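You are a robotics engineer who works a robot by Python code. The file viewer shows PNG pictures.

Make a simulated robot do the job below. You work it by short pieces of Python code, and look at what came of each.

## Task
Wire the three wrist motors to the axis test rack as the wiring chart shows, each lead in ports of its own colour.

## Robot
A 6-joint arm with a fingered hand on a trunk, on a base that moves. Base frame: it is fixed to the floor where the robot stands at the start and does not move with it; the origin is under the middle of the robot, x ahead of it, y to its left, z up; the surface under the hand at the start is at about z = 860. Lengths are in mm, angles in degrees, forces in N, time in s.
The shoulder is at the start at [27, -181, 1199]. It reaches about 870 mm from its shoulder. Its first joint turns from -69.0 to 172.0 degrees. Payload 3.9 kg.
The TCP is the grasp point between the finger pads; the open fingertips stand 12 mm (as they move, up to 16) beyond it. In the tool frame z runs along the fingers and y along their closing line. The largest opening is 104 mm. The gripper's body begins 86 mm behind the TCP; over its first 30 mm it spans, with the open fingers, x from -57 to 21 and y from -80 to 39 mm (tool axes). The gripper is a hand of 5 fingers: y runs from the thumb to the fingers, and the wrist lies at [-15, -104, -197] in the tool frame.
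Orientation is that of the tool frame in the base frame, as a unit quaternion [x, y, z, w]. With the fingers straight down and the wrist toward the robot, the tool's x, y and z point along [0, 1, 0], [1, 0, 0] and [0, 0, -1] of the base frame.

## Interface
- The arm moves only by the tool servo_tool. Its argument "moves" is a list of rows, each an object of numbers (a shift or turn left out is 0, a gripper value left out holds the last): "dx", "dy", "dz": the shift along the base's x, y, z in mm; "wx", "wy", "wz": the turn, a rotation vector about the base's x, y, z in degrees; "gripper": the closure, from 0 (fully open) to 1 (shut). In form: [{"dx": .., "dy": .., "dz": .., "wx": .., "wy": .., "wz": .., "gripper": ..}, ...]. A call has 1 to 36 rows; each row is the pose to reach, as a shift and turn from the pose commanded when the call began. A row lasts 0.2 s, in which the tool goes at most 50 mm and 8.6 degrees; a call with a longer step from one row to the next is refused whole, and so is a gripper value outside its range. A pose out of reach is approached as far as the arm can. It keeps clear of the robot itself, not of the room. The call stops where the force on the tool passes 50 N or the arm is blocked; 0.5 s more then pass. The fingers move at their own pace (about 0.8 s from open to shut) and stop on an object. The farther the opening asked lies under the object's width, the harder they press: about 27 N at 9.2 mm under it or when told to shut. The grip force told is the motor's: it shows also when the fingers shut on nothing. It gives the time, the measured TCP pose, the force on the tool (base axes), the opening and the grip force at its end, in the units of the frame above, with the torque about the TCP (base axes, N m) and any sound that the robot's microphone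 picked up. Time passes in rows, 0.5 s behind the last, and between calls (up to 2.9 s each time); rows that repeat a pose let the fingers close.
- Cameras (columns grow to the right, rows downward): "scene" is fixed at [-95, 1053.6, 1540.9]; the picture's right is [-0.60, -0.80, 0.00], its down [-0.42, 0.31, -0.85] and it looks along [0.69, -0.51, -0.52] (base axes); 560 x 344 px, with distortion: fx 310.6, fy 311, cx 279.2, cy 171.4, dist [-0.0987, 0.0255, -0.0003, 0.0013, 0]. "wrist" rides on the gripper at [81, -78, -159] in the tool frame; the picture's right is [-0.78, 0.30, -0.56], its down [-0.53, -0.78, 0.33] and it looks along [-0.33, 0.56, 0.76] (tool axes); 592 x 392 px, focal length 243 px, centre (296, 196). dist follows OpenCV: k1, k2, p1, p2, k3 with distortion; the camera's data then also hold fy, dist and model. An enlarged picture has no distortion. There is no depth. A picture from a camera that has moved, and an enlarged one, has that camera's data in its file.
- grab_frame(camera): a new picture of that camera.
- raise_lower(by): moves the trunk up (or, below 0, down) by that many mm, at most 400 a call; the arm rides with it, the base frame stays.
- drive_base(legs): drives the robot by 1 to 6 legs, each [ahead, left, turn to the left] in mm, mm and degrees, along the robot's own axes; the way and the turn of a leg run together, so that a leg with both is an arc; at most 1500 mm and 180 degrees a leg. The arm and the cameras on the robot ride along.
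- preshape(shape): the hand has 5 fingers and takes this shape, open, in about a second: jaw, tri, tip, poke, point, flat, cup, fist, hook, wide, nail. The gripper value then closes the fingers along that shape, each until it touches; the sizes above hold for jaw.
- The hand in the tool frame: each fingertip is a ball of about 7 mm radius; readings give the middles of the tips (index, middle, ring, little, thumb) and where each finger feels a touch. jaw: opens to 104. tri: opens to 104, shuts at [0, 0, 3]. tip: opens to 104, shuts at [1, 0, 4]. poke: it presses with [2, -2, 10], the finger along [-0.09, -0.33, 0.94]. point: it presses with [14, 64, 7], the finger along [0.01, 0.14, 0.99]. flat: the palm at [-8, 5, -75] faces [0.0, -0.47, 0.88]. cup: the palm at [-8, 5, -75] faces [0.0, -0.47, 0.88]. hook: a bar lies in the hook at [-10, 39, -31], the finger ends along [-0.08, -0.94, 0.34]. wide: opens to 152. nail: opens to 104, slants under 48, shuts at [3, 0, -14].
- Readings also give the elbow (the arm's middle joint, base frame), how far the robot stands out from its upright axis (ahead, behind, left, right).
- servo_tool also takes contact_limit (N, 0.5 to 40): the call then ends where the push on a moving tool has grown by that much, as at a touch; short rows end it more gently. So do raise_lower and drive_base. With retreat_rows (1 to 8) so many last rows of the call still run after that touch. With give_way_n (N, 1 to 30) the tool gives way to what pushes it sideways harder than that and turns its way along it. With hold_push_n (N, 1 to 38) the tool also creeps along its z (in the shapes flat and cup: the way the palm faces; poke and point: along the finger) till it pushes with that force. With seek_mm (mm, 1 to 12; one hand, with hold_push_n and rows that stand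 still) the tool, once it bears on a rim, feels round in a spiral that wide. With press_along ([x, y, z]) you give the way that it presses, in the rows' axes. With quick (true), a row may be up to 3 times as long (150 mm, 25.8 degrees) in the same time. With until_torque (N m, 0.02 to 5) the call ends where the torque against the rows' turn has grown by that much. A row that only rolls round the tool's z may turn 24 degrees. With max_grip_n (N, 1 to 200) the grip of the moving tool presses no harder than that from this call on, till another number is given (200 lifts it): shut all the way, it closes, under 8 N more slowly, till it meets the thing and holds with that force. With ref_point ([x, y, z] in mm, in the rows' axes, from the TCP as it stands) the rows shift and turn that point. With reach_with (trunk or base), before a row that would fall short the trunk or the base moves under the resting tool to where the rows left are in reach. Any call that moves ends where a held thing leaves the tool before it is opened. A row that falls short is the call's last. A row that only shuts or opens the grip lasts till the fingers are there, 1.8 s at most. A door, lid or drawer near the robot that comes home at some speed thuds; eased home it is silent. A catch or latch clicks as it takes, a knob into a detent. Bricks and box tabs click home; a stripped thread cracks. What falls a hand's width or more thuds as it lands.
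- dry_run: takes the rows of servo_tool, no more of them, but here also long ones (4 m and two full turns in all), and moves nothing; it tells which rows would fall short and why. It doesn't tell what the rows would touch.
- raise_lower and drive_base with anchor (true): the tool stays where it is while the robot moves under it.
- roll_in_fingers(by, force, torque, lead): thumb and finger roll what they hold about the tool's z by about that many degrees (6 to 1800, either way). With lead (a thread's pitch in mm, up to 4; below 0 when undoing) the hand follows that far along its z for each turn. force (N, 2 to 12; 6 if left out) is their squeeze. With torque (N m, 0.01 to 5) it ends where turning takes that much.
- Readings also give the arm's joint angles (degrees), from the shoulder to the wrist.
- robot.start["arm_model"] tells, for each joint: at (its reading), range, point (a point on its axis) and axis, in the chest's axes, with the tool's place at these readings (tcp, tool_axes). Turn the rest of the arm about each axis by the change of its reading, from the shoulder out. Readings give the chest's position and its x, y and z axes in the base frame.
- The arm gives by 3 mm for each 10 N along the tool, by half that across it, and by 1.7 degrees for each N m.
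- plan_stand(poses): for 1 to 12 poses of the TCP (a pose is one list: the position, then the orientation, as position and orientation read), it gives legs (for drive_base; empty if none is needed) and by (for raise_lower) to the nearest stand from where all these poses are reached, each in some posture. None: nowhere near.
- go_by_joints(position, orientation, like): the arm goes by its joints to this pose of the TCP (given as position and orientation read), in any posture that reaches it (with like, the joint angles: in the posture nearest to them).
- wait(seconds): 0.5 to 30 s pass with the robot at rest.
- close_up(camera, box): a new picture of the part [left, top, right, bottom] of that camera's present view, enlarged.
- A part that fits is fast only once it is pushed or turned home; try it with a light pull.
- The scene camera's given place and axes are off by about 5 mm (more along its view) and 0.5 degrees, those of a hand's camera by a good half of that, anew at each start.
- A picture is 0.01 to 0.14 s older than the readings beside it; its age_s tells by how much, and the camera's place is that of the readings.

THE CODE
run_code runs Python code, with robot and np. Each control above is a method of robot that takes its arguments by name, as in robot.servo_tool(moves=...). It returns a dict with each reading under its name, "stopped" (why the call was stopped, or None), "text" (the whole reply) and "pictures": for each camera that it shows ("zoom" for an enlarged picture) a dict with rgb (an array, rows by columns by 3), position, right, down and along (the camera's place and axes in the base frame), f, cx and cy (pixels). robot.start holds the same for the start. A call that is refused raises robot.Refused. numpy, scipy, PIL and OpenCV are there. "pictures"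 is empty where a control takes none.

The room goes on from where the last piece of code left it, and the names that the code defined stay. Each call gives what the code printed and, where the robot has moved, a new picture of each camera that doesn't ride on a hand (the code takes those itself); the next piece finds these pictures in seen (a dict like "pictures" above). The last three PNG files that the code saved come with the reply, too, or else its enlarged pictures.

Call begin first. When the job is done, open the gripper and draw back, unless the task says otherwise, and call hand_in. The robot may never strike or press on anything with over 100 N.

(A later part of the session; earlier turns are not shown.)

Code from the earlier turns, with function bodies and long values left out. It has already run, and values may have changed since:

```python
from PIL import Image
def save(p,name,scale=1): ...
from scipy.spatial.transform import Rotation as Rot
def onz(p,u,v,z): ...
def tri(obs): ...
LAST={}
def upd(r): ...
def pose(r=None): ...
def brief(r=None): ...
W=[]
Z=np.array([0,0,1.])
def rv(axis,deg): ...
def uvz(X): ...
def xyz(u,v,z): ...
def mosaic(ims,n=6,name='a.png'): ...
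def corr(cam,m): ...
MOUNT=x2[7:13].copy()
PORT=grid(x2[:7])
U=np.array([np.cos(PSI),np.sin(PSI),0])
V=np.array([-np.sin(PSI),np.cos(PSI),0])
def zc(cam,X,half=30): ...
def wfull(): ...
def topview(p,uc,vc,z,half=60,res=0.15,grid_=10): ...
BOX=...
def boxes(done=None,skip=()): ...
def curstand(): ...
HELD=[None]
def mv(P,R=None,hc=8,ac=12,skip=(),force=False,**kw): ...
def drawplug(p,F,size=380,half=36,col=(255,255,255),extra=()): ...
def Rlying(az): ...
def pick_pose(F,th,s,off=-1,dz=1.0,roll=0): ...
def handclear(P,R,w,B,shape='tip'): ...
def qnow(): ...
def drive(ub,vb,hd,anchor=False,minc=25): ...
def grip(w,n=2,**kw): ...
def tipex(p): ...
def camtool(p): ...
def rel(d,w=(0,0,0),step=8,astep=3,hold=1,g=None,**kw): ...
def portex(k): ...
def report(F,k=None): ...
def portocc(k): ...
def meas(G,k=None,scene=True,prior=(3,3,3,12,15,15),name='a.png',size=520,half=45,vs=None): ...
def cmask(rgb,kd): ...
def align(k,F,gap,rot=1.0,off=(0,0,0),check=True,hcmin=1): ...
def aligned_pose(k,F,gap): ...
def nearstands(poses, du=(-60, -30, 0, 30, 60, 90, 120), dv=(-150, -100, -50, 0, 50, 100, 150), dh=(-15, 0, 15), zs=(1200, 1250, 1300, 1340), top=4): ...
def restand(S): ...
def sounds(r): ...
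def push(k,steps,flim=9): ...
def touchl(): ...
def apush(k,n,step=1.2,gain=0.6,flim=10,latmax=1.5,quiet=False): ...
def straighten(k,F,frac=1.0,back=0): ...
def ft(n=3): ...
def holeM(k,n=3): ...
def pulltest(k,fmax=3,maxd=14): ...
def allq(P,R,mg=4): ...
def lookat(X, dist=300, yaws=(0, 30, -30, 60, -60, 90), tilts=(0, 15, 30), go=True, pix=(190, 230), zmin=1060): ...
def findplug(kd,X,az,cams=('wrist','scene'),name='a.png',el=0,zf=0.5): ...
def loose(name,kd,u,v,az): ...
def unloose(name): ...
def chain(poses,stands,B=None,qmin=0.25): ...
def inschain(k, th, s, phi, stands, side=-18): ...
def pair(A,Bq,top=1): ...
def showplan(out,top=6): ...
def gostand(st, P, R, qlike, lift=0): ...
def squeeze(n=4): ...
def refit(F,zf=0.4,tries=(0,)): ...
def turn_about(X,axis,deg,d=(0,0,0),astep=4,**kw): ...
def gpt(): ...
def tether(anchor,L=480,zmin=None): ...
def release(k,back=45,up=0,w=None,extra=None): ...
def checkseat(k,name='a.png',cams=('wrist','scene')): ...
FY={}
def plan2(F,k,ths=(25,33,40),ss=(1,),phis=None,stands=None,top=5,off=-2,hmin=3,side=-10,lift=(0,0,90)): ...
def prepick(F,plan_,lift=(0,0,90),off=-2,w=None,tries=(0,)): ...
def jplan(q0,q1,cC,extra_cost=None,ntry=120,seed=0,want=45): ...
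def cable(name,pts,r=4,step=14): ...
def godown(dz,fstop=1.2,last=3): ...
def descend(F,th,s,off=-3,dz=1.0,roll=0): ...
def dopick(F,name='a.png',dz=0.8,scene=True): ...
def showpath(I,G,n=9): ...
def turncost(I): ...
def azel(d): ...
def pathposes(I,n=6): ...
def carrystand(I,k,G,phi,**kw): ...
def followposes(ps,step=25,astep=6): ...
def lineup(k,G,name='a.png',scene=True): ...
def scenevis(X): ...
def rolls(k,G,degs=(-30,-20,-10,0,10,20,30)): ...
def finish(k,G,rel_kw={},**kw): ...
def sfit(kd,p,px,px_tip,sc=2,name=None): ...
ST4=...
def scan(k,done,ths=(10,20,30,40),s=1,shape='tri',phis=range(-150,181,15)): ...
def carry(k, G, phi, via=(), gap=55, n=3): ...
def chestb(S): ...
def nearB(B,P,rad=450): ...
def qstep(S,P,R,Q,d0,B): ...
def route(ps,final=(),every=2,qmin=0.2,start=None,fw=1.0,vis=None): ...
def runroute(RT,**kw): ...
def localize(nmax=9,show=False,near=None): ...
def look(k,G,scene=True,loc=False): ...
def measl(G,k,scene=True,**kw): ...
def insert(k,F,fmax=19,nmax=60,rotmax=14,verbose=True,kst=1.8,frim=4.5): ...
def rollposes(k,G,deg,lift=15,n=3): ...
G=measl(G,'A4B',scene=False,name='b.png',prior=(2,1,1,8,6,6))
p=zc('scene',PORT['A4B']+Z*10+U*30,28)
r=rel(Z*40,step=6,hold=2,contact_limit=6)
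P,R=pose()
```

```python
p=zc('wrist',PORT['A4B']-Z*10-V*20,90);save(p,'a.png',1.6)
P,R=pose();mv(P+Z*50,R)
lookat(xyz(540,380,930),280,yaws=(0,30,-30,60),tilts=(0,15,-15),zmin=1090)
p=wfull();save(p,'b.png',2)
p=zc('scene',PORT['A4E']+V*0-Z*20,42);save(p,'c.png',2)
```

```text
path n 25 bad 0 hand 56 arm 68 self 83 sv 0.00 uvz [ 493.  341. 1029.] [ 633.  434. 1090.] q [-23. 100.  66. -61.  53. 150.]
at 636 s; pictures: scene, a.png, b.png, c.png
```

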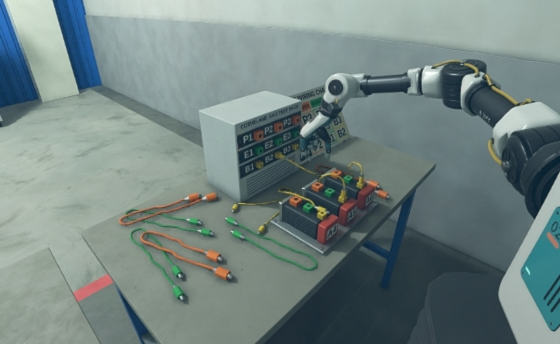

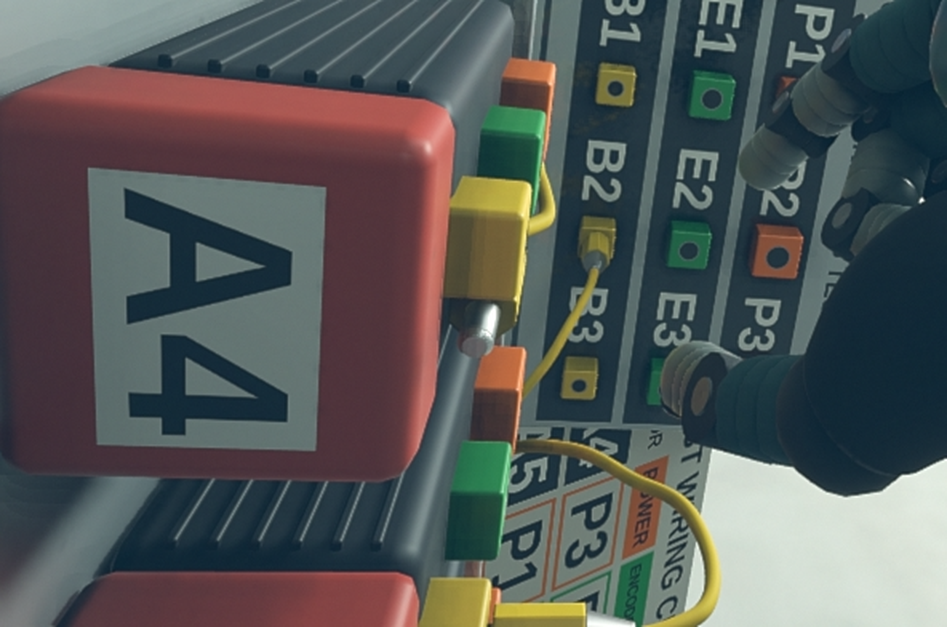

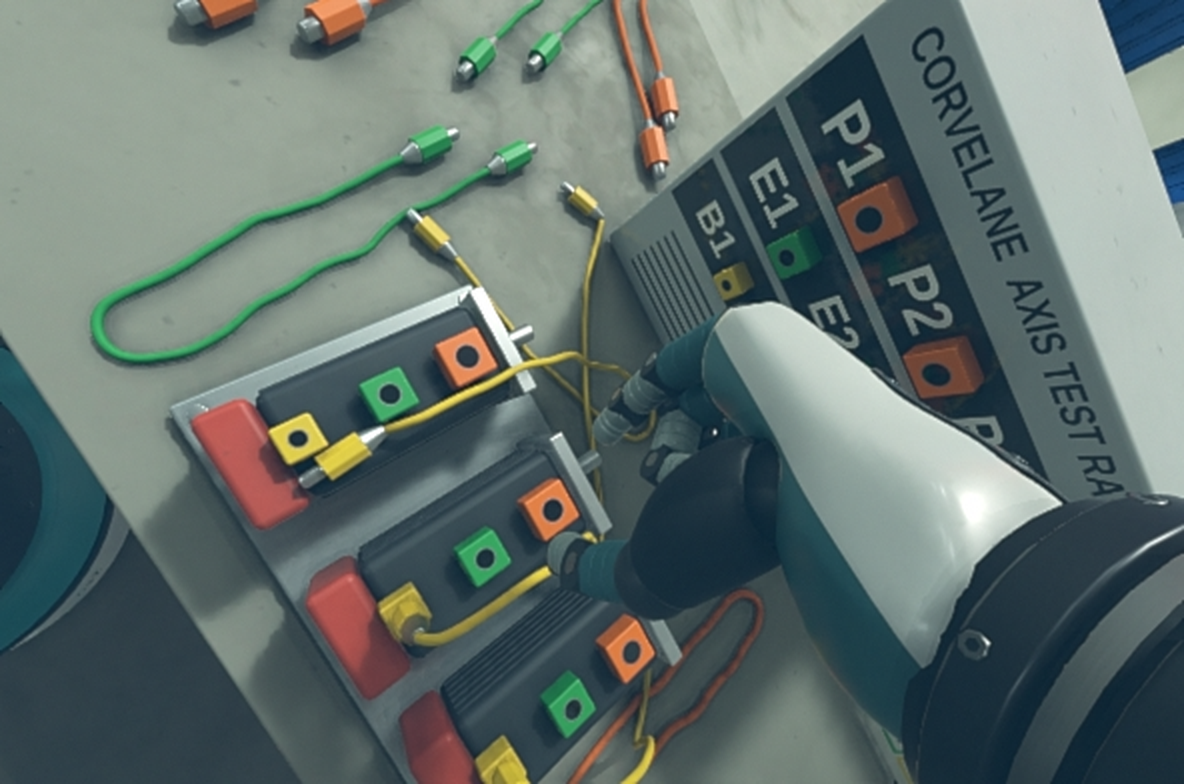

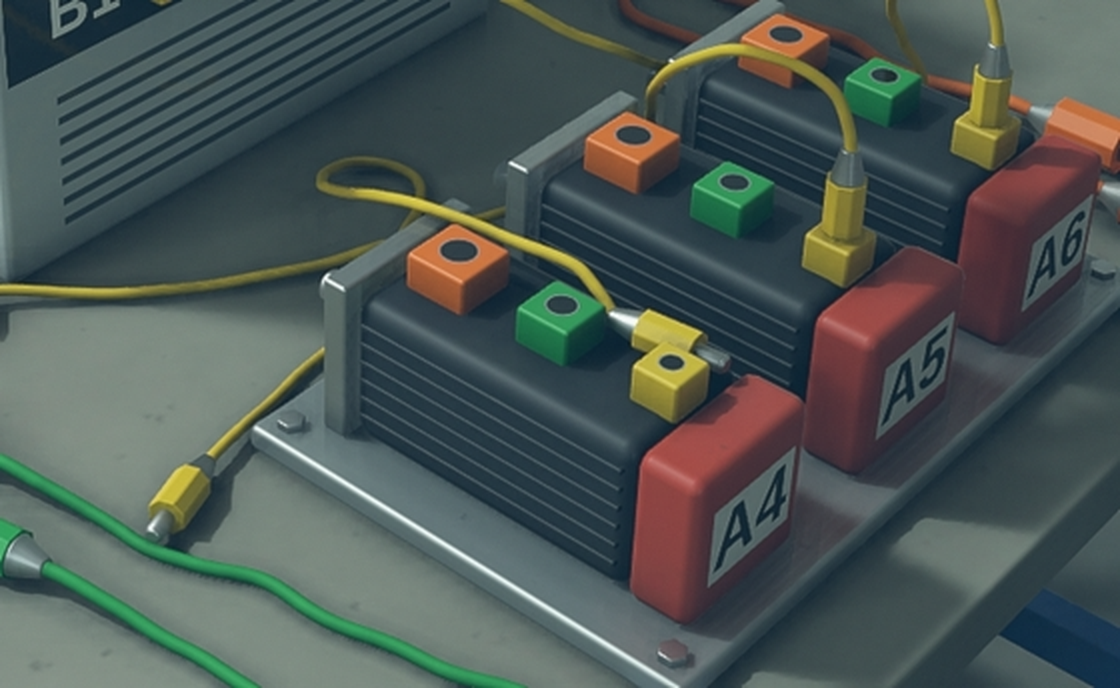

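```python
w=corr(W[-1],MOUNT);X,e=tri([(w,341/2,457/2),(p,668/2,334/2)]);print(uvz(X),e)
vs=[zc('wrist',X,45),zc('scene',X,18)]
G0=dict(kd='B',ct=camtool(vs[0])[1].T@(X-camtool(vs[0])[0]),Rt=camtool(vs[0])[1].T@Rlying(-175))
Fm_=meas(G0,None,vs=vs,prior=(4,4,4,20,10,15));HELD[0]=None;print(uvz(Fm_['c']),azel(Fm_['R'][:,0]),Fm_['R'][:,2],Fm_['off'])
Fm_['z0']=Fm_['c'][2]-7.6
for th in (0,10,20):
  for off in (-5,-7):
    P,R=pick_pose(Fm_,th,1,off=off);print(th,off,handclear(P,R,22,boxes(skip=('m4',))))
```

```text
[517.1 398.7 951.9] [1.3, 1.3]
in hand c [ 84.8   4.6 144. ] theta 32.2 side -62.1 | sd [0.1 0.1 0.9 2.4 0.9 0.5] cost 22
[517.4 398.  948.8] (-173.4, -0.5) [ 0.1 -0.2  1. ] [ 0.5  0.6 -0.2]
0 -5 (-3.5, 'A4B', 1)
0 -7 (-1.6, 'A4B', 1)
10 -5 (-2.4, 'A4B', 1)
10 -7 (-0.4, 'A4B', 1)
20 -5 (-2.4, 'A4B', 0)
20 -7 (-0.4, 'A4B', 0)
at 636 s; pictures: a.png
```

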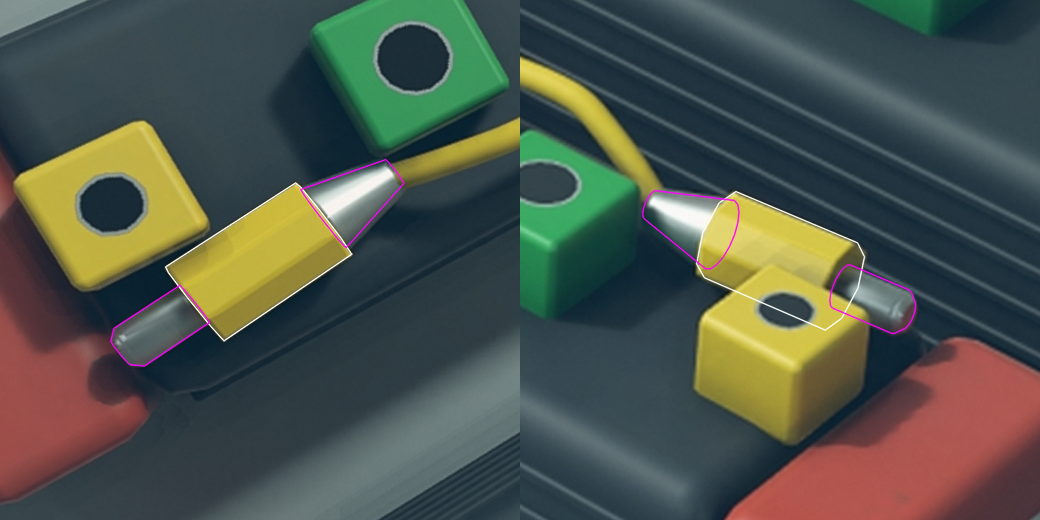

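```python
for k_ in [k_ for k_ in BOX if k_.startswith('m') and len(k_)==2]: BOX[k_][1][2]=941
Fm_['R']=Rlying(180);P1,R1=pick_pose(Fm_,10,1,off=-8.8,dz=1.5);print(handclear(P1,R1,22,boxes(skip=('m4',))))
F2=dict(kd='B',c=xyz(530,512,867.5),R=Rlying(165));P2,R2=pick_pose(F2,10,1,off=-8.8)
print(handclear(P2,R2,34,boxes(skip=('table',)),'tri'))
A=chain([(P1+Z*80,R1),(P1,R1),(P1+Z*45,R1),(P2+Z*125,R2),(P2,R2),(P2+Z*100,R2)],ST4)
for a in A[:8]: print(a['st'],round(a['qual'],2),a['qs'][0].round(),a['det'])
print(np.array(curstand()),qnow());print(uvz(onz(w,np.array(240.)/2,322/2,863)),uvz(onz(w,310/2,275/2,863)),uvz(onz(w,160/2,360/2,863)),uvz(onz(w,431/2,233/2,868)))
```

```text
(3.5, 'A4B', 0)
(2.7, 'm4', 21)
(60, 725, 15, 1340) 0.42 [  15.   62.   90.  101. -100.  -63.] -1.0
(60, 650, 15, 1340) 0.42 [  17.   53.  100.   94. -101.  -52.] -1.0
(120, 650, 15, 1340) 0.42 [ -4.  75. 113. 110. -77. -53.] -1.0
(60, 725, 15, 1270) 0.42 [  19.   70.   94.  110. -101.  -57.] -1.0
(0, 575, 30, 1340) 0.41 [  1.  73. 100. 108. -78. -50.] -1.0
(60, 650, 15, 1270) 0.41 [  23.   60.  104.  103. -103.  -45.] -1.0
(60, 725, 15, 1200) 0.41 [  26.   77.   96.  119. -104.  -52.] -1.0
(0, 500, 30, 1270) 0.41 [ 19.  62. 108.  99. -91. -32.] -1.0
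[ -42.3  657.3   30.1 1340.8] [-17.2  96.   67.1 -67.3  56.5 152.5]
[506.1 512.4 863. ] [560.6 527.2 863. ] [456.4 506.9 863. ] [656.7 526.4 868. ]
at 636 s; pictures: none, as the robot has not moved
```

```python
p=zc('wrist',xyz(690,370,870),45);save(p,'a.png',1.6)
p=zc('scene',xyz(700,350,880),18);save(p,'b.png',1.6)
```

```text
at 636 s; pictures: a.png, b.png
```

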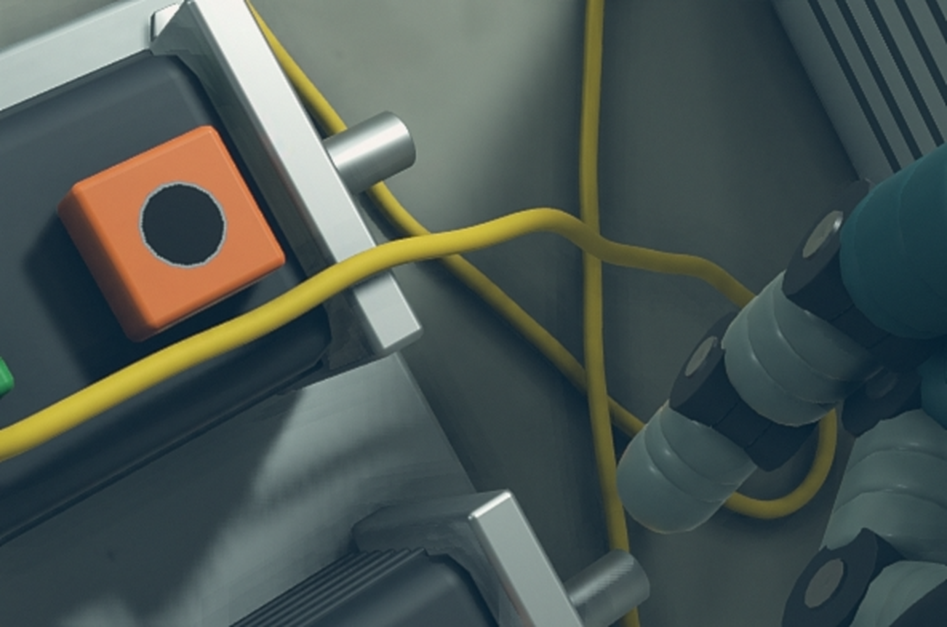

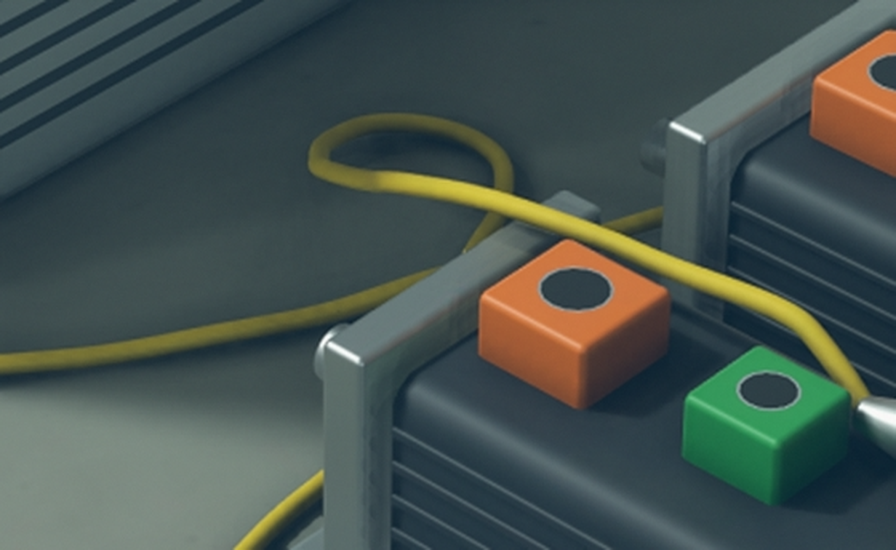

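```python
res=[]
for a in [x for x in A if x['st'][3]==1340][:6]:
  for yaw,tilt in ((-90,0),(-90,45),(-120,45),(-60,45),(-90,80),(-150,45)):
    # tilt swings the fingers forward, away from the robot
    Rf=rv(V,-tilt)@rv(Z,yaw)@R1;w_=Rot.from_matrix(Rf@R1.T).as_rotvec()
    pts=[(526,398,1040),(620,380,1130),(720,350,1230),(740,335,1350),(740,335,1450),(740,335,1530)];fr=[0,0.25,0.5,0.75,0.9,1]
    ps=[(xyz(*p_),Rot.from_rotvec(w_*f_).as_matrix()@R1) for p_,f_ in zip(pts,fr)]
    C_=chain([(P1+Z*80,R1),(P1,R1)]+ps,[a['st']],qmin=0.15)
    if C_: res.append((C_[0]['qual'],a['st'],yaw,tilt,C_[0],ps));print(a['st'],yaw,tilt,round(C_[0]['qual'],2),C_[0]['qs'][0].round(),C_[0]['qs'][-1].round())
```

```text
(60, 725, 15, 1340) -90 45 0.59 [  15.   62.   90.  101. -100.  -63.] [ 77.  48.  82.  42. -78.   3.]
(60, 725, 15, 1340) -120 45 0.59 [  15.   62.   90.  101. -100.  -63.] [ 73.  42.  88.  16. -81.  35.]
(60, 725, 15, 1340) -60 45 0.56 [  15.   62.   90.  101. -100.  -63.] [ 93.  45.  61.  52. -90. -36.]
(60, 725, 15, 1340) -90 80 0.21 [ 19.  58.  65. -90. 105.  94.] [ 40.  67.  75. -66.  11. 131.]
(60, 650, 15, 1340) -90 45 0.55 [  17.   53.  100.   94. -101.  -52.] [ 75.  39.  90.  32. -83.   9.]
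(60, 650, 15, 1340) -120 45 0.55 [  17.   53.  100.   94. -101.  -52.] [ 73.  30.  93.   5. -86.  36.]
(60, 650, 15, 1340) -60 45 0.55 [  17.   53.  100.   94. -101.  -52.] [ 85.  40.  76.  50. -90. -25.]
(60, 650, 15, 1340) -150 45 0.55 [  17.   53.  100.   94. -101.  -52.] [ 78.  20.  85. -21. -91.  59.]
(120, 650, 15, 1340) -60 45 0.74 [  1.  63.  89. -78.  90. 108.] [  81.   55.   69. -115.   86.  146.]
(0, 575, 30, 1340) -60 45 0.74 [  7.  64.  75. -79.  88. 109.] [  86.   58.   57. -127.   80.  141.]
(60, 800, 15, 1340) -120 45 0.38 [  18.   65.   77.  101. -105.  -74.] [ 75.  50.  79.  25. -74.  30.]
(0, 500, 30, 1340) -90 45 0.74 [ 13.  54. 104.  91. -90. -38.] [ 74.  36.  92.  14. -85.  14.]
(0, 500, 30, 1340) -120 45 0.68 [ 13.  54. 104.  91. -90. -38.] [ 74.  27.  90. -13. -85.  39.]
(0, 500, 30, 1340) -60 45 0.75 [ 17.  52.  79. -92.  93. 119.] [  84.   51.   65. -133.   81.  149.]
at 636 s; pictures: none, as the robot has not moved
```

```python
q_,st,_,_,a,ps=[r_ for r_ in res if r_[1]==(0,500,30,1340) and r_[2]==-90][0]
grip(22);gostand(st,P1+Z*80,R1,a['qs'][0]);mv(P1+Z*24,R1,hc=1,skip=('m4',));upd(robot.wait(seconds=0.5))
m=localize();p=corr(zc('wrist',Fm_['c']+Z*6,50),m);Pc,Rc=camtool(p)
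F=dict(Fm_,Pc=Pc,Rc=Rc);mosaic([drawplug(p,dict(Fm_,R=Rlying(-173.4)),450,45,extra=tipex(p)+portex('A4B')),drawplug(zc('scene',Fm_['c'],18),dict(Fm_,R=Rlying(-173.4)),450,60)]);print(uvz(P1-Pc))
```

```text
stand [   1.6  502.3   29.7 1339.8]
path n 41 bad 0 hand 51 arm 68 self 179 sv 0.02 uvz [ 527.  183. 1018.] [ 673.  398. 1110.] q [ 15.  53. 103.  90. -92. -38.]
  loc ['A4B'] tcp shift [2.4 0.6 0.9] sd [0.6 0.6 1.5] rms 0.01
[ -1.6  -1.4 -22.7]
at 649 s; pictures: scene, a.png
```

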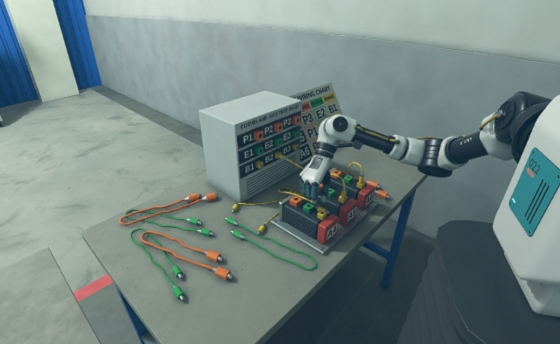

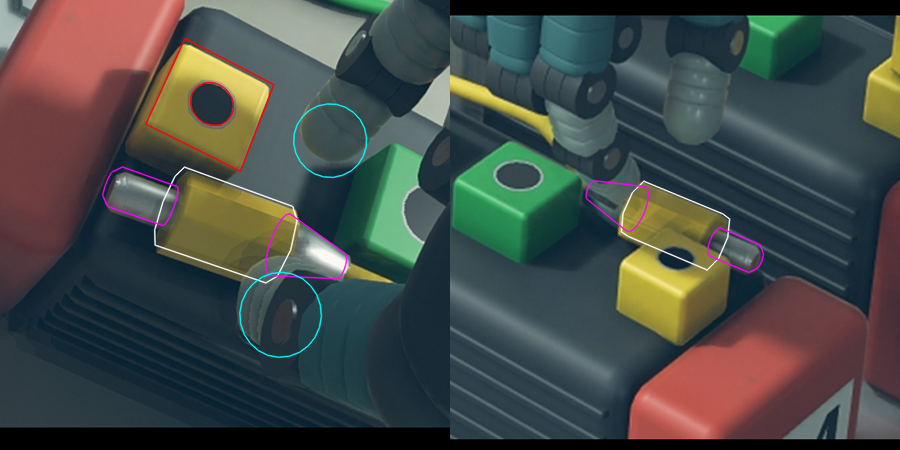

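```python
P,R=descend(F,10,1,off=-8,dz=1.0);squeeze();T=np.array(LAST['fingertips']);print(np.linalg.norm(T[0]-T[4]))
rel([0,0,14],hold=1,step=5);F['Rt']=R.T@Rlying(-176);G=meas(F,None,size=400)
```

```text
down: z 954.9 (aim 953.2) left 0.0 F [-0.  -0.2  0.2] 
  grip w 7.5 gf 26.7 F [0.0, -0.2, 0.3] [0.5, 11.9, 4.8] [0.6, -11.5, 3.4] ['touch: [[0.8, 8.5, 4.3], -, -, -, [0.1, -7.3, 2.9]]']
23.442056223804258
in hand c [6.8 1.2 8.1] theta 13.8 side -8.9 | sd [0.3 0.3 0.7 2.6 1.  1. ] cost 62
at 658 s; pictures: scene, a.png
```

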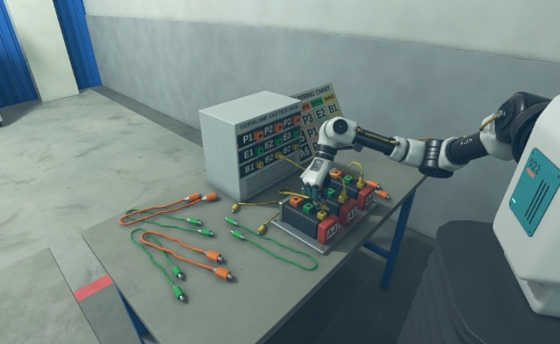

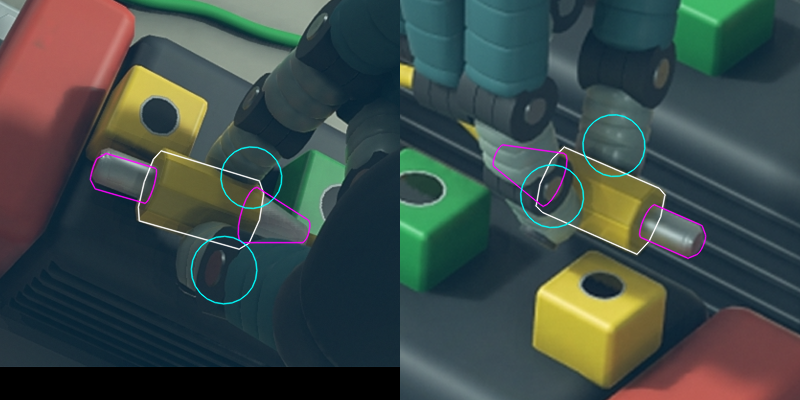

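```python
followposes(ps[:4],step=20);brief()
p=zc('scene',xyz(720,380,1080),95);save(p,'a.png',2)
```

```text
follow: hand 6 arm 52 self 154 sv 0.17 mg 24
stop: None | pos [669.9, 460.8, 1350.7] F [0.7, 0.2, 0.3] T [0.01, 0.04, -0.03] w 6.6 gf 27.0 q [40.4, 61.8, 0.0, 99.7, 55.0, -64.4, 11.9]
at 668 s; pictures: scene, a.png
```

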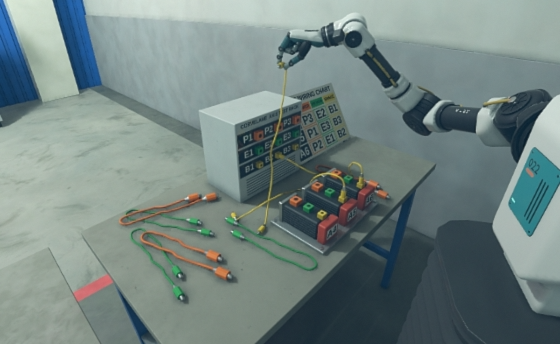

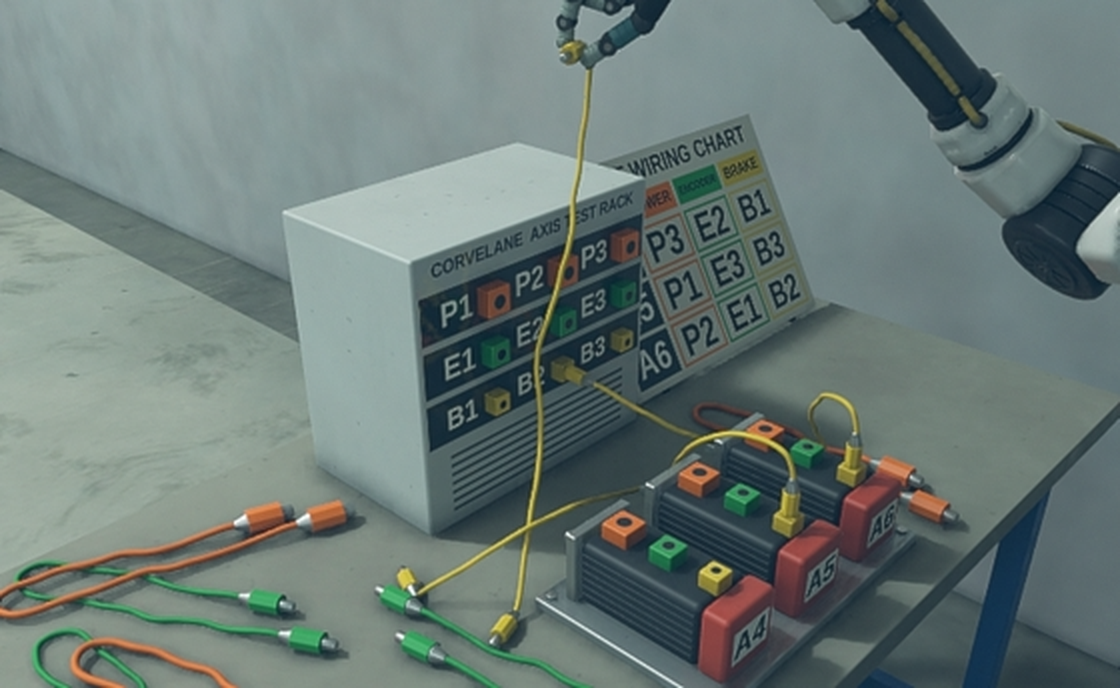

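```python
followposes(ps[4:5],step=15);brief();p=zc('scene',xyz(720,430,930),48);save(p,'a.png',1.6)
followposes(ps[5:],step=15);upd(robot.wait(seconds=2));brief();p=zc('scene',xyz(720,430,930),48);save(p,'b.png',1.6)
```

```text
follow: hand 192 arm 164 self 181 sv 0.18 mg 37
stop: None | pos [669.1, 462.5, 1451.0] F [-0.3, 0.3, -0.8] T [0.05, 0.04, -0.01] w 6.7 gf 27.1 q [58.3, 48.0, 0.0, 99.2, 32.0, -78.1, 17.0]
follow: hand 284 arm 172 self 165 sv 0.25 mg 31
stop: None | pos [668.5, 459.8, 1530.5] F [-0.5, 0.1, -0.5] T [0.0, 0.03, 0.01] w 7.1 gf 26.5 q [74.5, 36.2, 0.0, 92.1, 14.5, -84.9, 13.5]
at 680 s; pictures: scene, a.png, b.png
```

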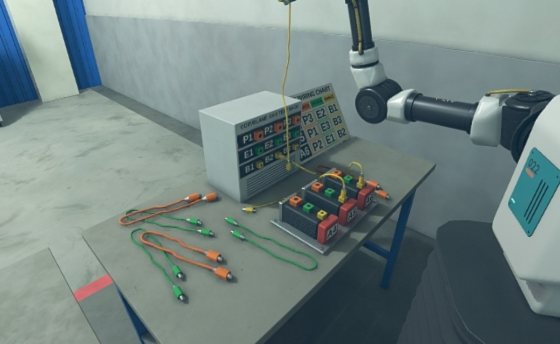

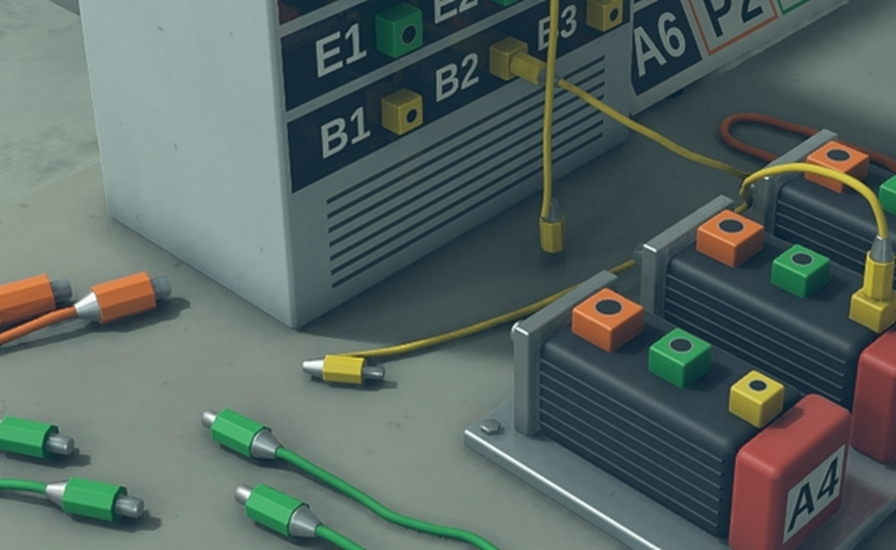

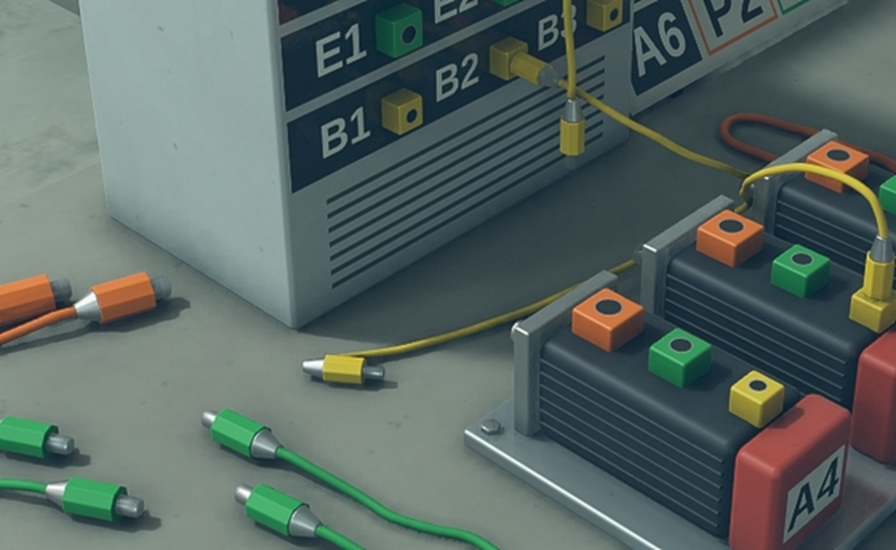

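```python
G=meas(G,None,name=None,scene=False,prior=(2,2,2,10,25,15));P0,R0_=pose()
dt=G['Rt'][:,0];thg=np.degrees(np.arctan2(dt[2],dt[0]));print(thg)
Pe,Re=pick_pose(dict(kd='B',c=xyz(460,760,867.5),R=Rlying(100)),12,1,off=-7);w_=Rot.from_matrix(Re@R0_.T).as_rotvec()
pts=[(720,480,1535),(640,650,1530),(545,810,1520),(545,820,1455),(545,770,1385),(540,690,1300),(530,630,1220),(480,620,1150),(460,650,1050),(460,710,960),(460,750,900)];fr=[0,0,0,0,0.1,0.3,0.5,0.7,0.9,1,1]
ps=[(xyz(*p_),Rot.from_rotvec(w_*f_).as_matrix()@R0_) for p_,f_ in zip(pts,fr)]
RT=route(ps,[(Pe,Re)],every=3)
```

```text
in hand c [9.7 2.  6.8] theta -3.7 side 15.9 | sd [0.3 0.4 1.1 4.3 1.6 1.1] cost 31
-3.678348462930653
route dies at 5
at 683 s; pictures: 858_zoom.png
```

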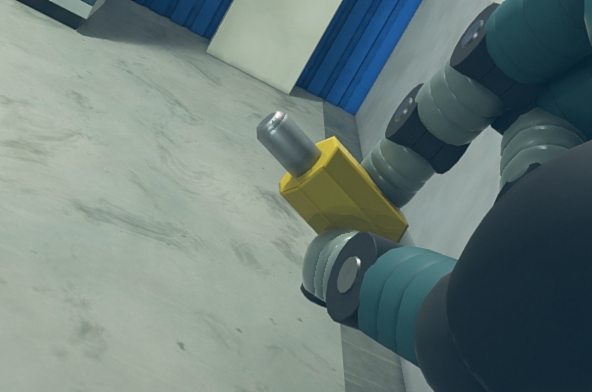

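```python
best=None
for fr in ([0,0,0,0,0,0,0.1,0.3,0.6,0.9,1],[0,0,0,0,0,0,0,0,0.4,0.8,1]):
    ps=[(xyz(*p_),Rot.from_rotvec(w_*f_).as_matrix()@R0_) for p_,f_ in zip(pts,fr)]
    RT=route(ps,[(Pe,Re)],every=2)
    if RT and (best is None or RT['sc']>best['sc']):best=RT
```

```text
route dies at 7
route dies at 7
at 683 s; pictures: none, as the robot has not moved
```

```python
best=None
pts=[(720,480,1535),(660,650,1530),(590,810,1520),(570,820,1455),(570,770,1385),(565,690,1290),(560,630,1190),(530,620,1090),(490,650,1010),(480,710,945),(480,750,900)]
for aze in (100,130):
  Pe,Re=pick_pose(dict(kd='B',c=xyz(480,760,867.5),R=Rlying(aze)),5,1,off=-9);w_=Rot.from_matrix(Re@R0_.T).as_rotvec()
  for fr in ([0,0,0,0,0,0.1,0.3,0.6,0.9,1,1],[0,0,0,0,0,0,0.1,0.3,0.6,0.9,1]):
    ps=[(xyz(*p_),Rot.from_rotvec(w_*f_).as_matrix()@R0_) for p_,f_ in zip(pts,fr)]
    RT=route(ps,[(Pe,Re)],every=2,qmin=0.15)
    if RT and (best is None or RT['sc']>best['sc']):best=RT;best['end']=(Pe,Re,aze)
```

```text
route dies at 9
route dies at 9
route dies at 9
route dies at 9
at 683 s; pictures: none, as the robot has not moved
```

```python
best=None
pts=[(720,480,1535),(660,680,1530),(570,890,1520),(555,900,1455),(555,850,1395),(555,770,1320),(555,690,1230),(555,620,1140),(530,590,1050),(495,600,975),(485,630,925),(480,650,895)]
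for aze in (110,140):
  Pe,Re=pick_pose(dict(kd='B',c=xyz(480,660,867.5),R=Rlying(aze)),5,1,off=-9);w_=Rot.from_matrix(Re@R0_.T).as_rotvec()
  for fr in ([0,0,0,0,0,0,0.1,0.3,0.6,0.9,1,1],):
    ps=[(xyz(*p_),Rot.from_rotvec(w_*f_).as_matrix()@R0_) for p_,f_ in zip(pts,fr)]
    RT=route(ps,[(Pe,Re)],every=2,qmin=0.15)
    if RT and (best is None or RT['sc']>best['sc']):best=RT;best['end']=(Pe,Re,aze)
```

```text
route 0.63 path 0.16 final 1.33 [(0, [-40.0, 650.0, 30.0, 1340.0]), (2, [-40.0, 800.0, 30.0, 1200.0]), (6, [-40.0, 800.0, 15.0, 1200.0]), (12, [-40.0, 800.0, 30.0, 1340.0])] [-19.  40. 111.  25. -52.  29.]
route 0.74 path 0.30 final 1.03 [(0, [-40.0, 650.0, 30.0, 1340.0]), (2, [-40.0, 800.0, 30.0, 1200.0]), (6, [-40.0, 800.0, 15.0, 1200.0]), (8, [-40.0, 800.0, 15.0, 1270.0])] [ 12.  26. 105.  48. -83. -23.]
at 683 s; pictures: none, as the robot has not moved
```

```python
RT=best;Pe,Re,aze=RT['end']
def runroute(RT,pause=(),**kw):
    sw=dict(RT['sw']);cuts=sorted(set([0,len(RT['ps'])]+list(sw)+list(pause)))
    for i,j in zip(cuts,cuts[1:]+[None]):
        if i in sw: restand(sw[i])
        if i in pause: upd(robot.wait(seconds=3))
        if j is not None: followposes(RT['ps'][i:j],**kw)
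runroute(RT,pause=(3,),step=20)
G=meas(G,None,name='a.png',scene=False,prior=(3,3,3,10,25,20));print(uvz(G['c']),azel(G['R'][:,0]))
p=zc('scene',xyz(520,730,870),70);save(p,'b.png',2)
```

```text
stand [ -44.7  645.5   30.1 1340.9]
stop: None | pos [670.5, 458.4, 1529.9] F [0.5, -0.2, -1.1] T [0.02, 0.03, 0.0] w 7.4 gf 27.2 q [80.2, 52.4, 0.0, 72.6, 32.0, -73.1, 1.5]
follow: hand 360 arm 266 self 111 sv 0.22 mg 26
stop: stopped in row 7: the held thing left the tool; the commanded pose is now the measured one | pos [529.7, 780.3, 1529.9] F [1.2, 0.1, 0.3] T [0.04, 0.01, 0.01] w 2.0 gf 0.1 q [77.6, 3.8, 0.0, 89.8, -18.2, -85.9, 12.2]
Traceback (most recent call last):
  File "code105", line 9, in <module>
    runroute(RT,pause=(3,),step=20)
    ~~~~~~~~^^^^^^^^^^^^^^^^^^^^^^^
  File "code105", line 8, in runroute
    if j is not None: followposes(RT['ps'][i:j],**kw)
                      ~~~~~~~~~~~^^^^^^^^^^^^^^^^^^^^
  File "code72", line 10, in followposes
    runQ(Qs,step=step,astep=astep);goto(*ps[-1])
    ~~~~^^^^^^^^^^^^^^^^^^^^^^^^^^
  File "code25", line 74, in runQ
    if r['stopped'] or np.linalg.norm(pose()[0]-p0)>15: brief();raise RuntimeError('path ended early')
                                                                ^^^^^^^^^^^^^^^^^^^^^^^^^^^^^^^^^^^^^^
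RuntimeError: path ended early
at 697 s; pictures: scene
```

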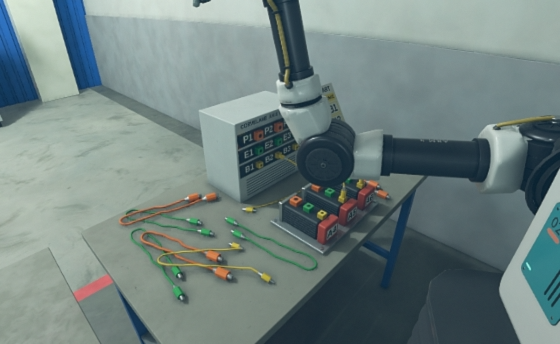

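```python
HELD[0]=None;print(sounds(LAST));grip(30)
p=zc('scene',xyz(640,690,870),70);save(p,'b.png',2)
```

```text
['heard: thud']
at 699 s; pictures: scene, b.png
```

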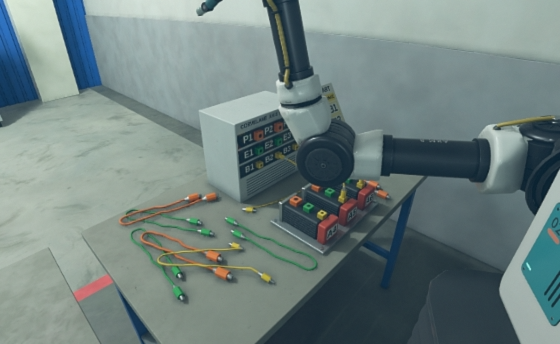

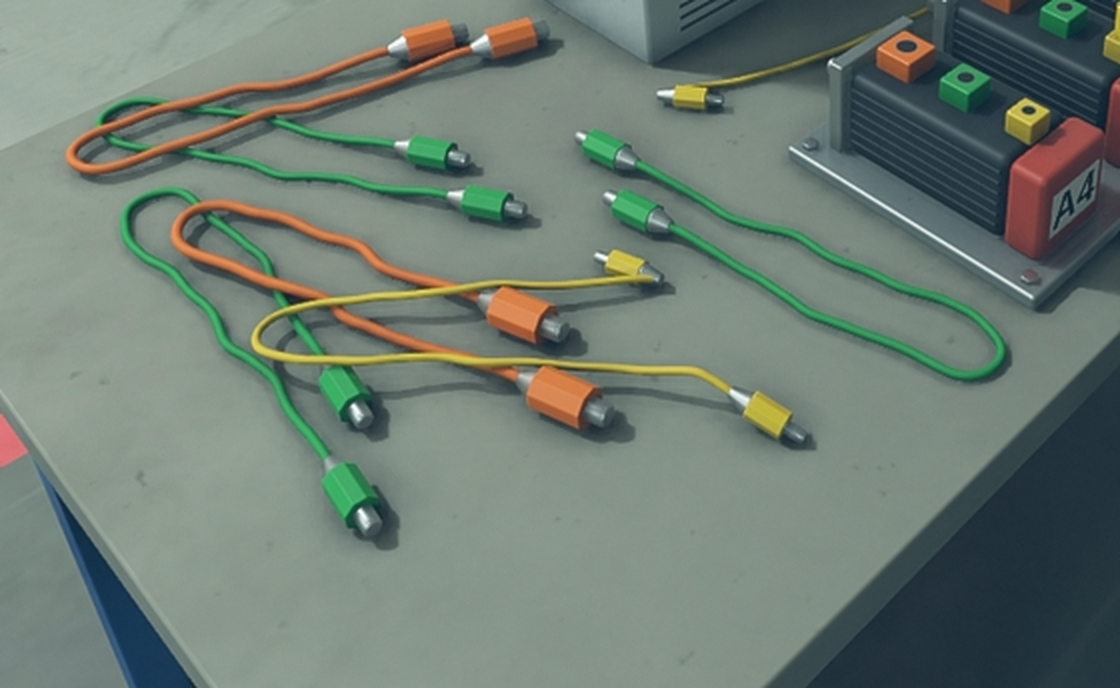

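```python
FY['yr']=sfit('B',p,(767,414),(805,440));FY['yl']=sfit('B',p,(626,264),(598,255));FY['y1']=sfit('B',p,(690,97),(722,103))
drive(20,650,15);lookat(xyz(750,500,865),300,yaws=(30,60,90,0),tilts=(0,15))
w=wfull();save(w,'a.png',2);q_=zc('wrist',FY['y1']['c'],70);Image.fromarray(topview(q_,*uvz(FY['y1']['c'])[:2],865,70,0.2)).save('b.png')
```

```text
plug [508.5 654.9 867.8] (-164.7, -13.6) off [0. 0. 0.] cost 19
plug [659.7 633.6 867.8] (17.4, -0.3) off [0. 0. 0.] cost 36
plug [763.5 483.6 867.8] (-137.7, -5.0) off [0. 0. 0.] cost 18
stand [  21.6  649.1   15.3 1341.5]
path n 11 bad 0 hand 54 arm 139 self 40 sv 0.39 uvz [ 707.  436. 1060.] [ 724.  496. 1532.] q [ 42.  17.  77.   8. -83.   9.]
at 705 s; pictures: scene, a.png, b.png
```

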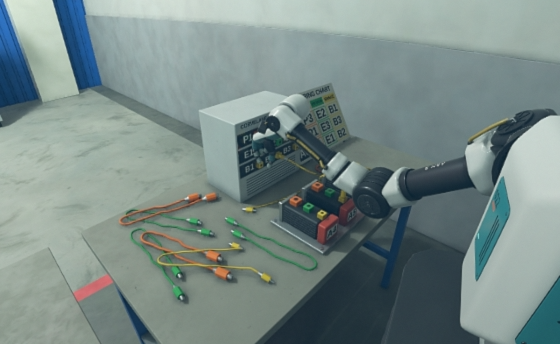

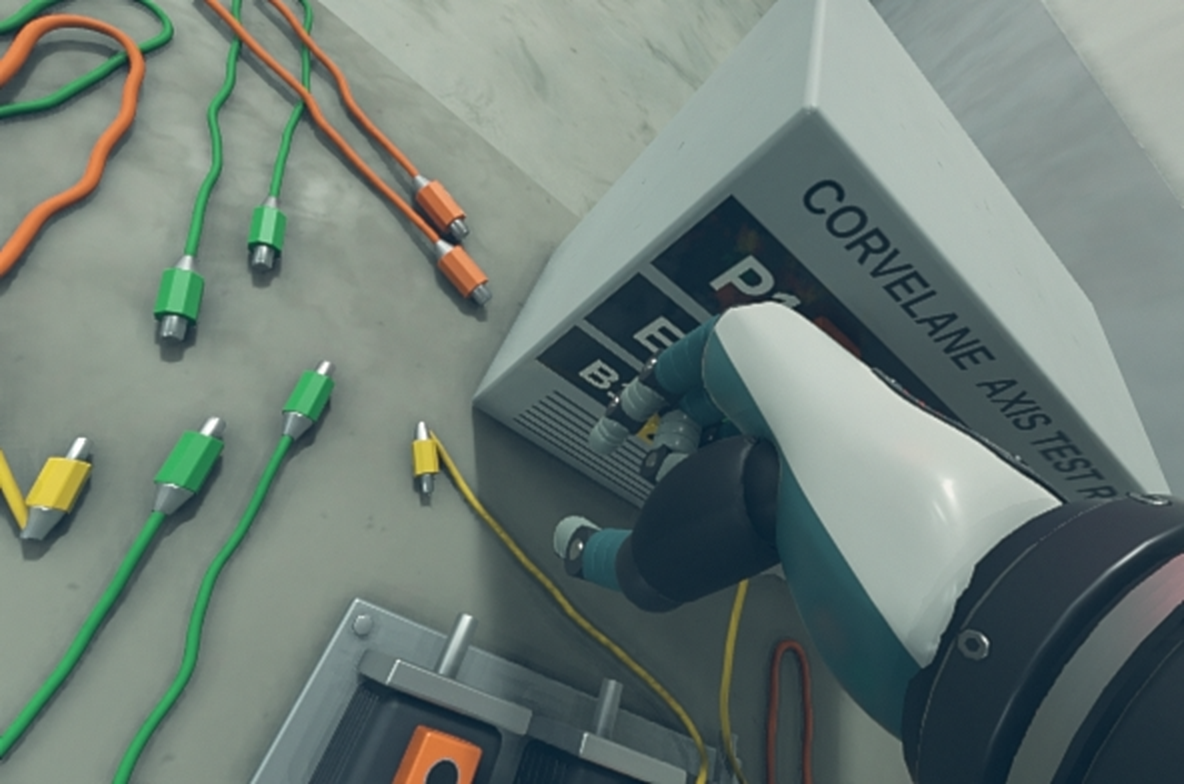

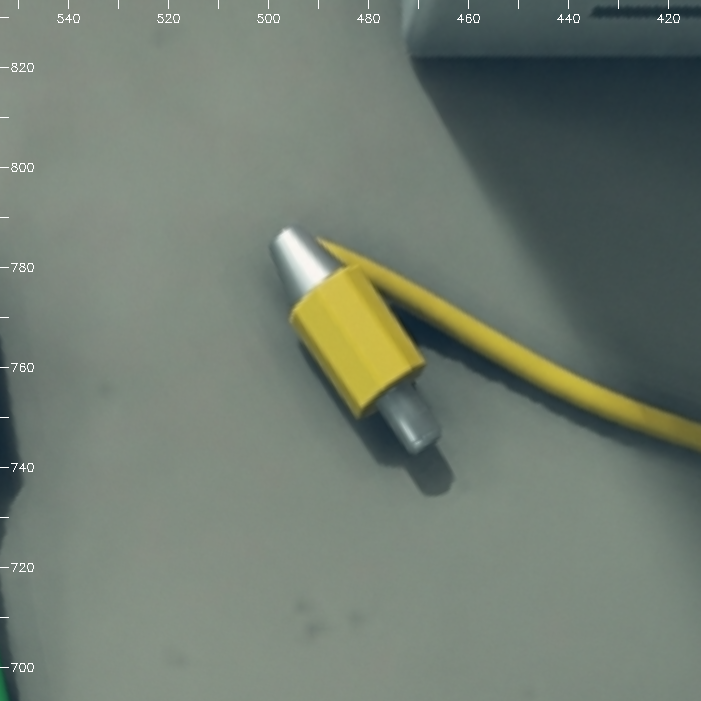

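```python
BOX['rack'][0][0]=821;BOX['chart'][0][0]=845
loose('yl','B',660,634,17);loose('yr','B',508,655,185)
Fs=dict(kd='B',c=xyz(747,485,867.5),R=Rlying(178));P1,R1=pick_pose(Fs,8,1,off=0,dz=4.5)
F2=dict(kd='B',c=xyz(745,508,867.5),R=Rlying(95));P2,R2=pick_pose(F2,8,1);P3,R3=pick_pose(F2,42,1)
B=boxes(skip=('table',));print(handclear(P1,R1,40,B),handclear(P1+V*28,R1,40,B),handclear(P2,R2,26,B),handclear(P3,R3,26,B))
A=chain([(P1+Z*80,R1),(P1,R1),(P1+V*28+U*10,R1),(P2,R2),(P3,R3),(P3+Z*100,R3)],ST4,qmin=0.15)
for a in A[:6]: print(a['st'],round(a['qual'],2),a['qs'][0].round(),a['qs'][-1].round(),a['det'])
print(qnow())
```

```text
(-16.0, 'E1', 47) (-3.2, 'rack', 47) (36.9, 'rack', 28) (15.7, 'f4', 46)
[ 42.1  17.1  77.5   8.1 -83.3   9.2]
at 705 s; pictures: none, as the robot has not moved
```

```python
Fs=dict(kd='B',c=xyz(746,450,867.5),R=Rlying(100));P1,R1=pick_pose(Fs,5,1,off=0,dz=5.8)
B=boxes(skip=('table',));print(handclear(P1,R1,2,B),handclear(P1+V*62,R1,2,B),handclear(P1+Z*80,R1,2,B))
A=chain([(P1+Z*80,R1),(P1,R1),(P1+V*62,R1),(P1+V*62+Z*80,R1)],ST4,qmin=0.3)
A.sort(key=lambda a:-min(a['qual'],0.9)+np.abs(a['qs'][0]-qnow()).max()/300+np.linalg.norm((np.array(a['st'])-curstand())*[1,1,4,1])/2000);a=A[0];print(a['st'],a['qual'],a['qs'][0])
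grip(2);gostand(a['st'],P1+Z*80,R1,a['qs'][0]);mv(P1+Z*6,R1,hc=1,skip=('table',));godown(6);brief()
rel(V*62,step=4,hold=2);brief();rel(-V*6,hold=0);rel(Z*40,hold=1);grip(26)
q_=zc('scene',xyz(765,505,868),18);save(q_,'a.png',1.5)
```

```text
(27.9, 'B1', 42) (31.5, 'Lg3a0', 1) (20.9, 'E1', 28)
(0, 650, 30, 1340) 0.9623040771484375 [ 28.7  38.1  66.4  34.1 -62.2   7. ]
stand [   1.4  652.5   29.8 1341.1]
path n 12 bad 0 hand 21 arm 86 self 40 sv 0.28 uvz [702. 450. 957.] [ 746.  626. 1062.] q [ 28.  38.  67.  34. -62.   7.]
stop: None | pos [653.3, 576.1, 878.6] F [0.1, -0.4, 0.0] T [0.0, -0.01, 0.0] w 0.0 gf 26.6 q [29.8, 33.5, 0.0, 53.6, 33.1, -51.2, 0.7]
stop: None | pos [639.5, 637.1, 877.6] F [0.1, -0.3, -1.1] T [0.01, -0.01, 0.01] w 0.0 gf 26.9 q [31.4, 27.1, 0.0, 55.4, 24.1, -52.5, 6.1]
at 725 s; pictures: scene, a.png
```

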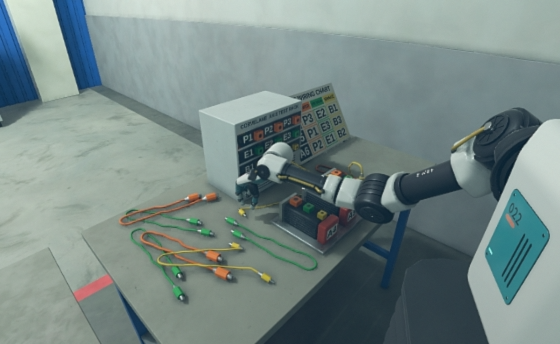

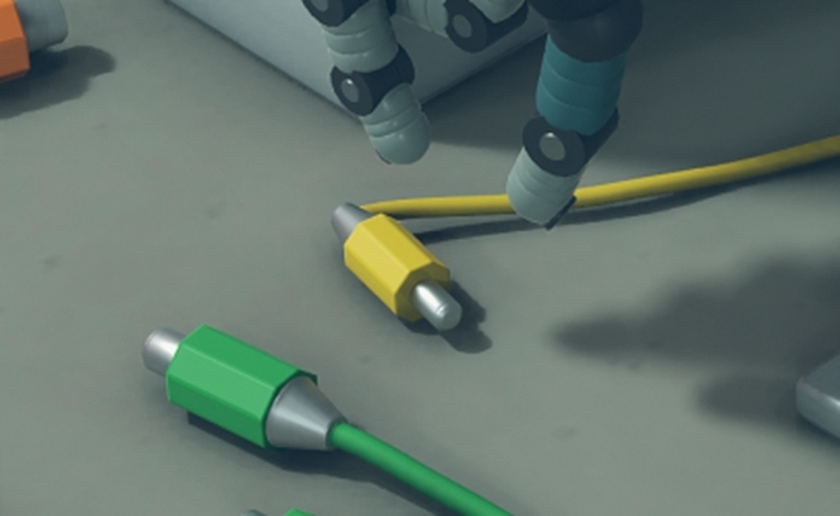

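```python
FY['y1']=sfit('B',q_,(395,267),(445,315),sc=1.5)
B=boxes(skip=('table',))
for th in (-10,0,10): print(th,handclear(*pick_pose(FY['y1'],th,1),26,B))
```

```text
plug [769.3 511.7 867.8] (171.1, -1.4) off [0. 0. 0.] cost 11
-10 (8.5, 'Lg3a1', 2)
0 (0.8, 'rack', 44)
10 (-21.5, 'rack', 47)
at 725 s; pictures: 891_zoom.png
```

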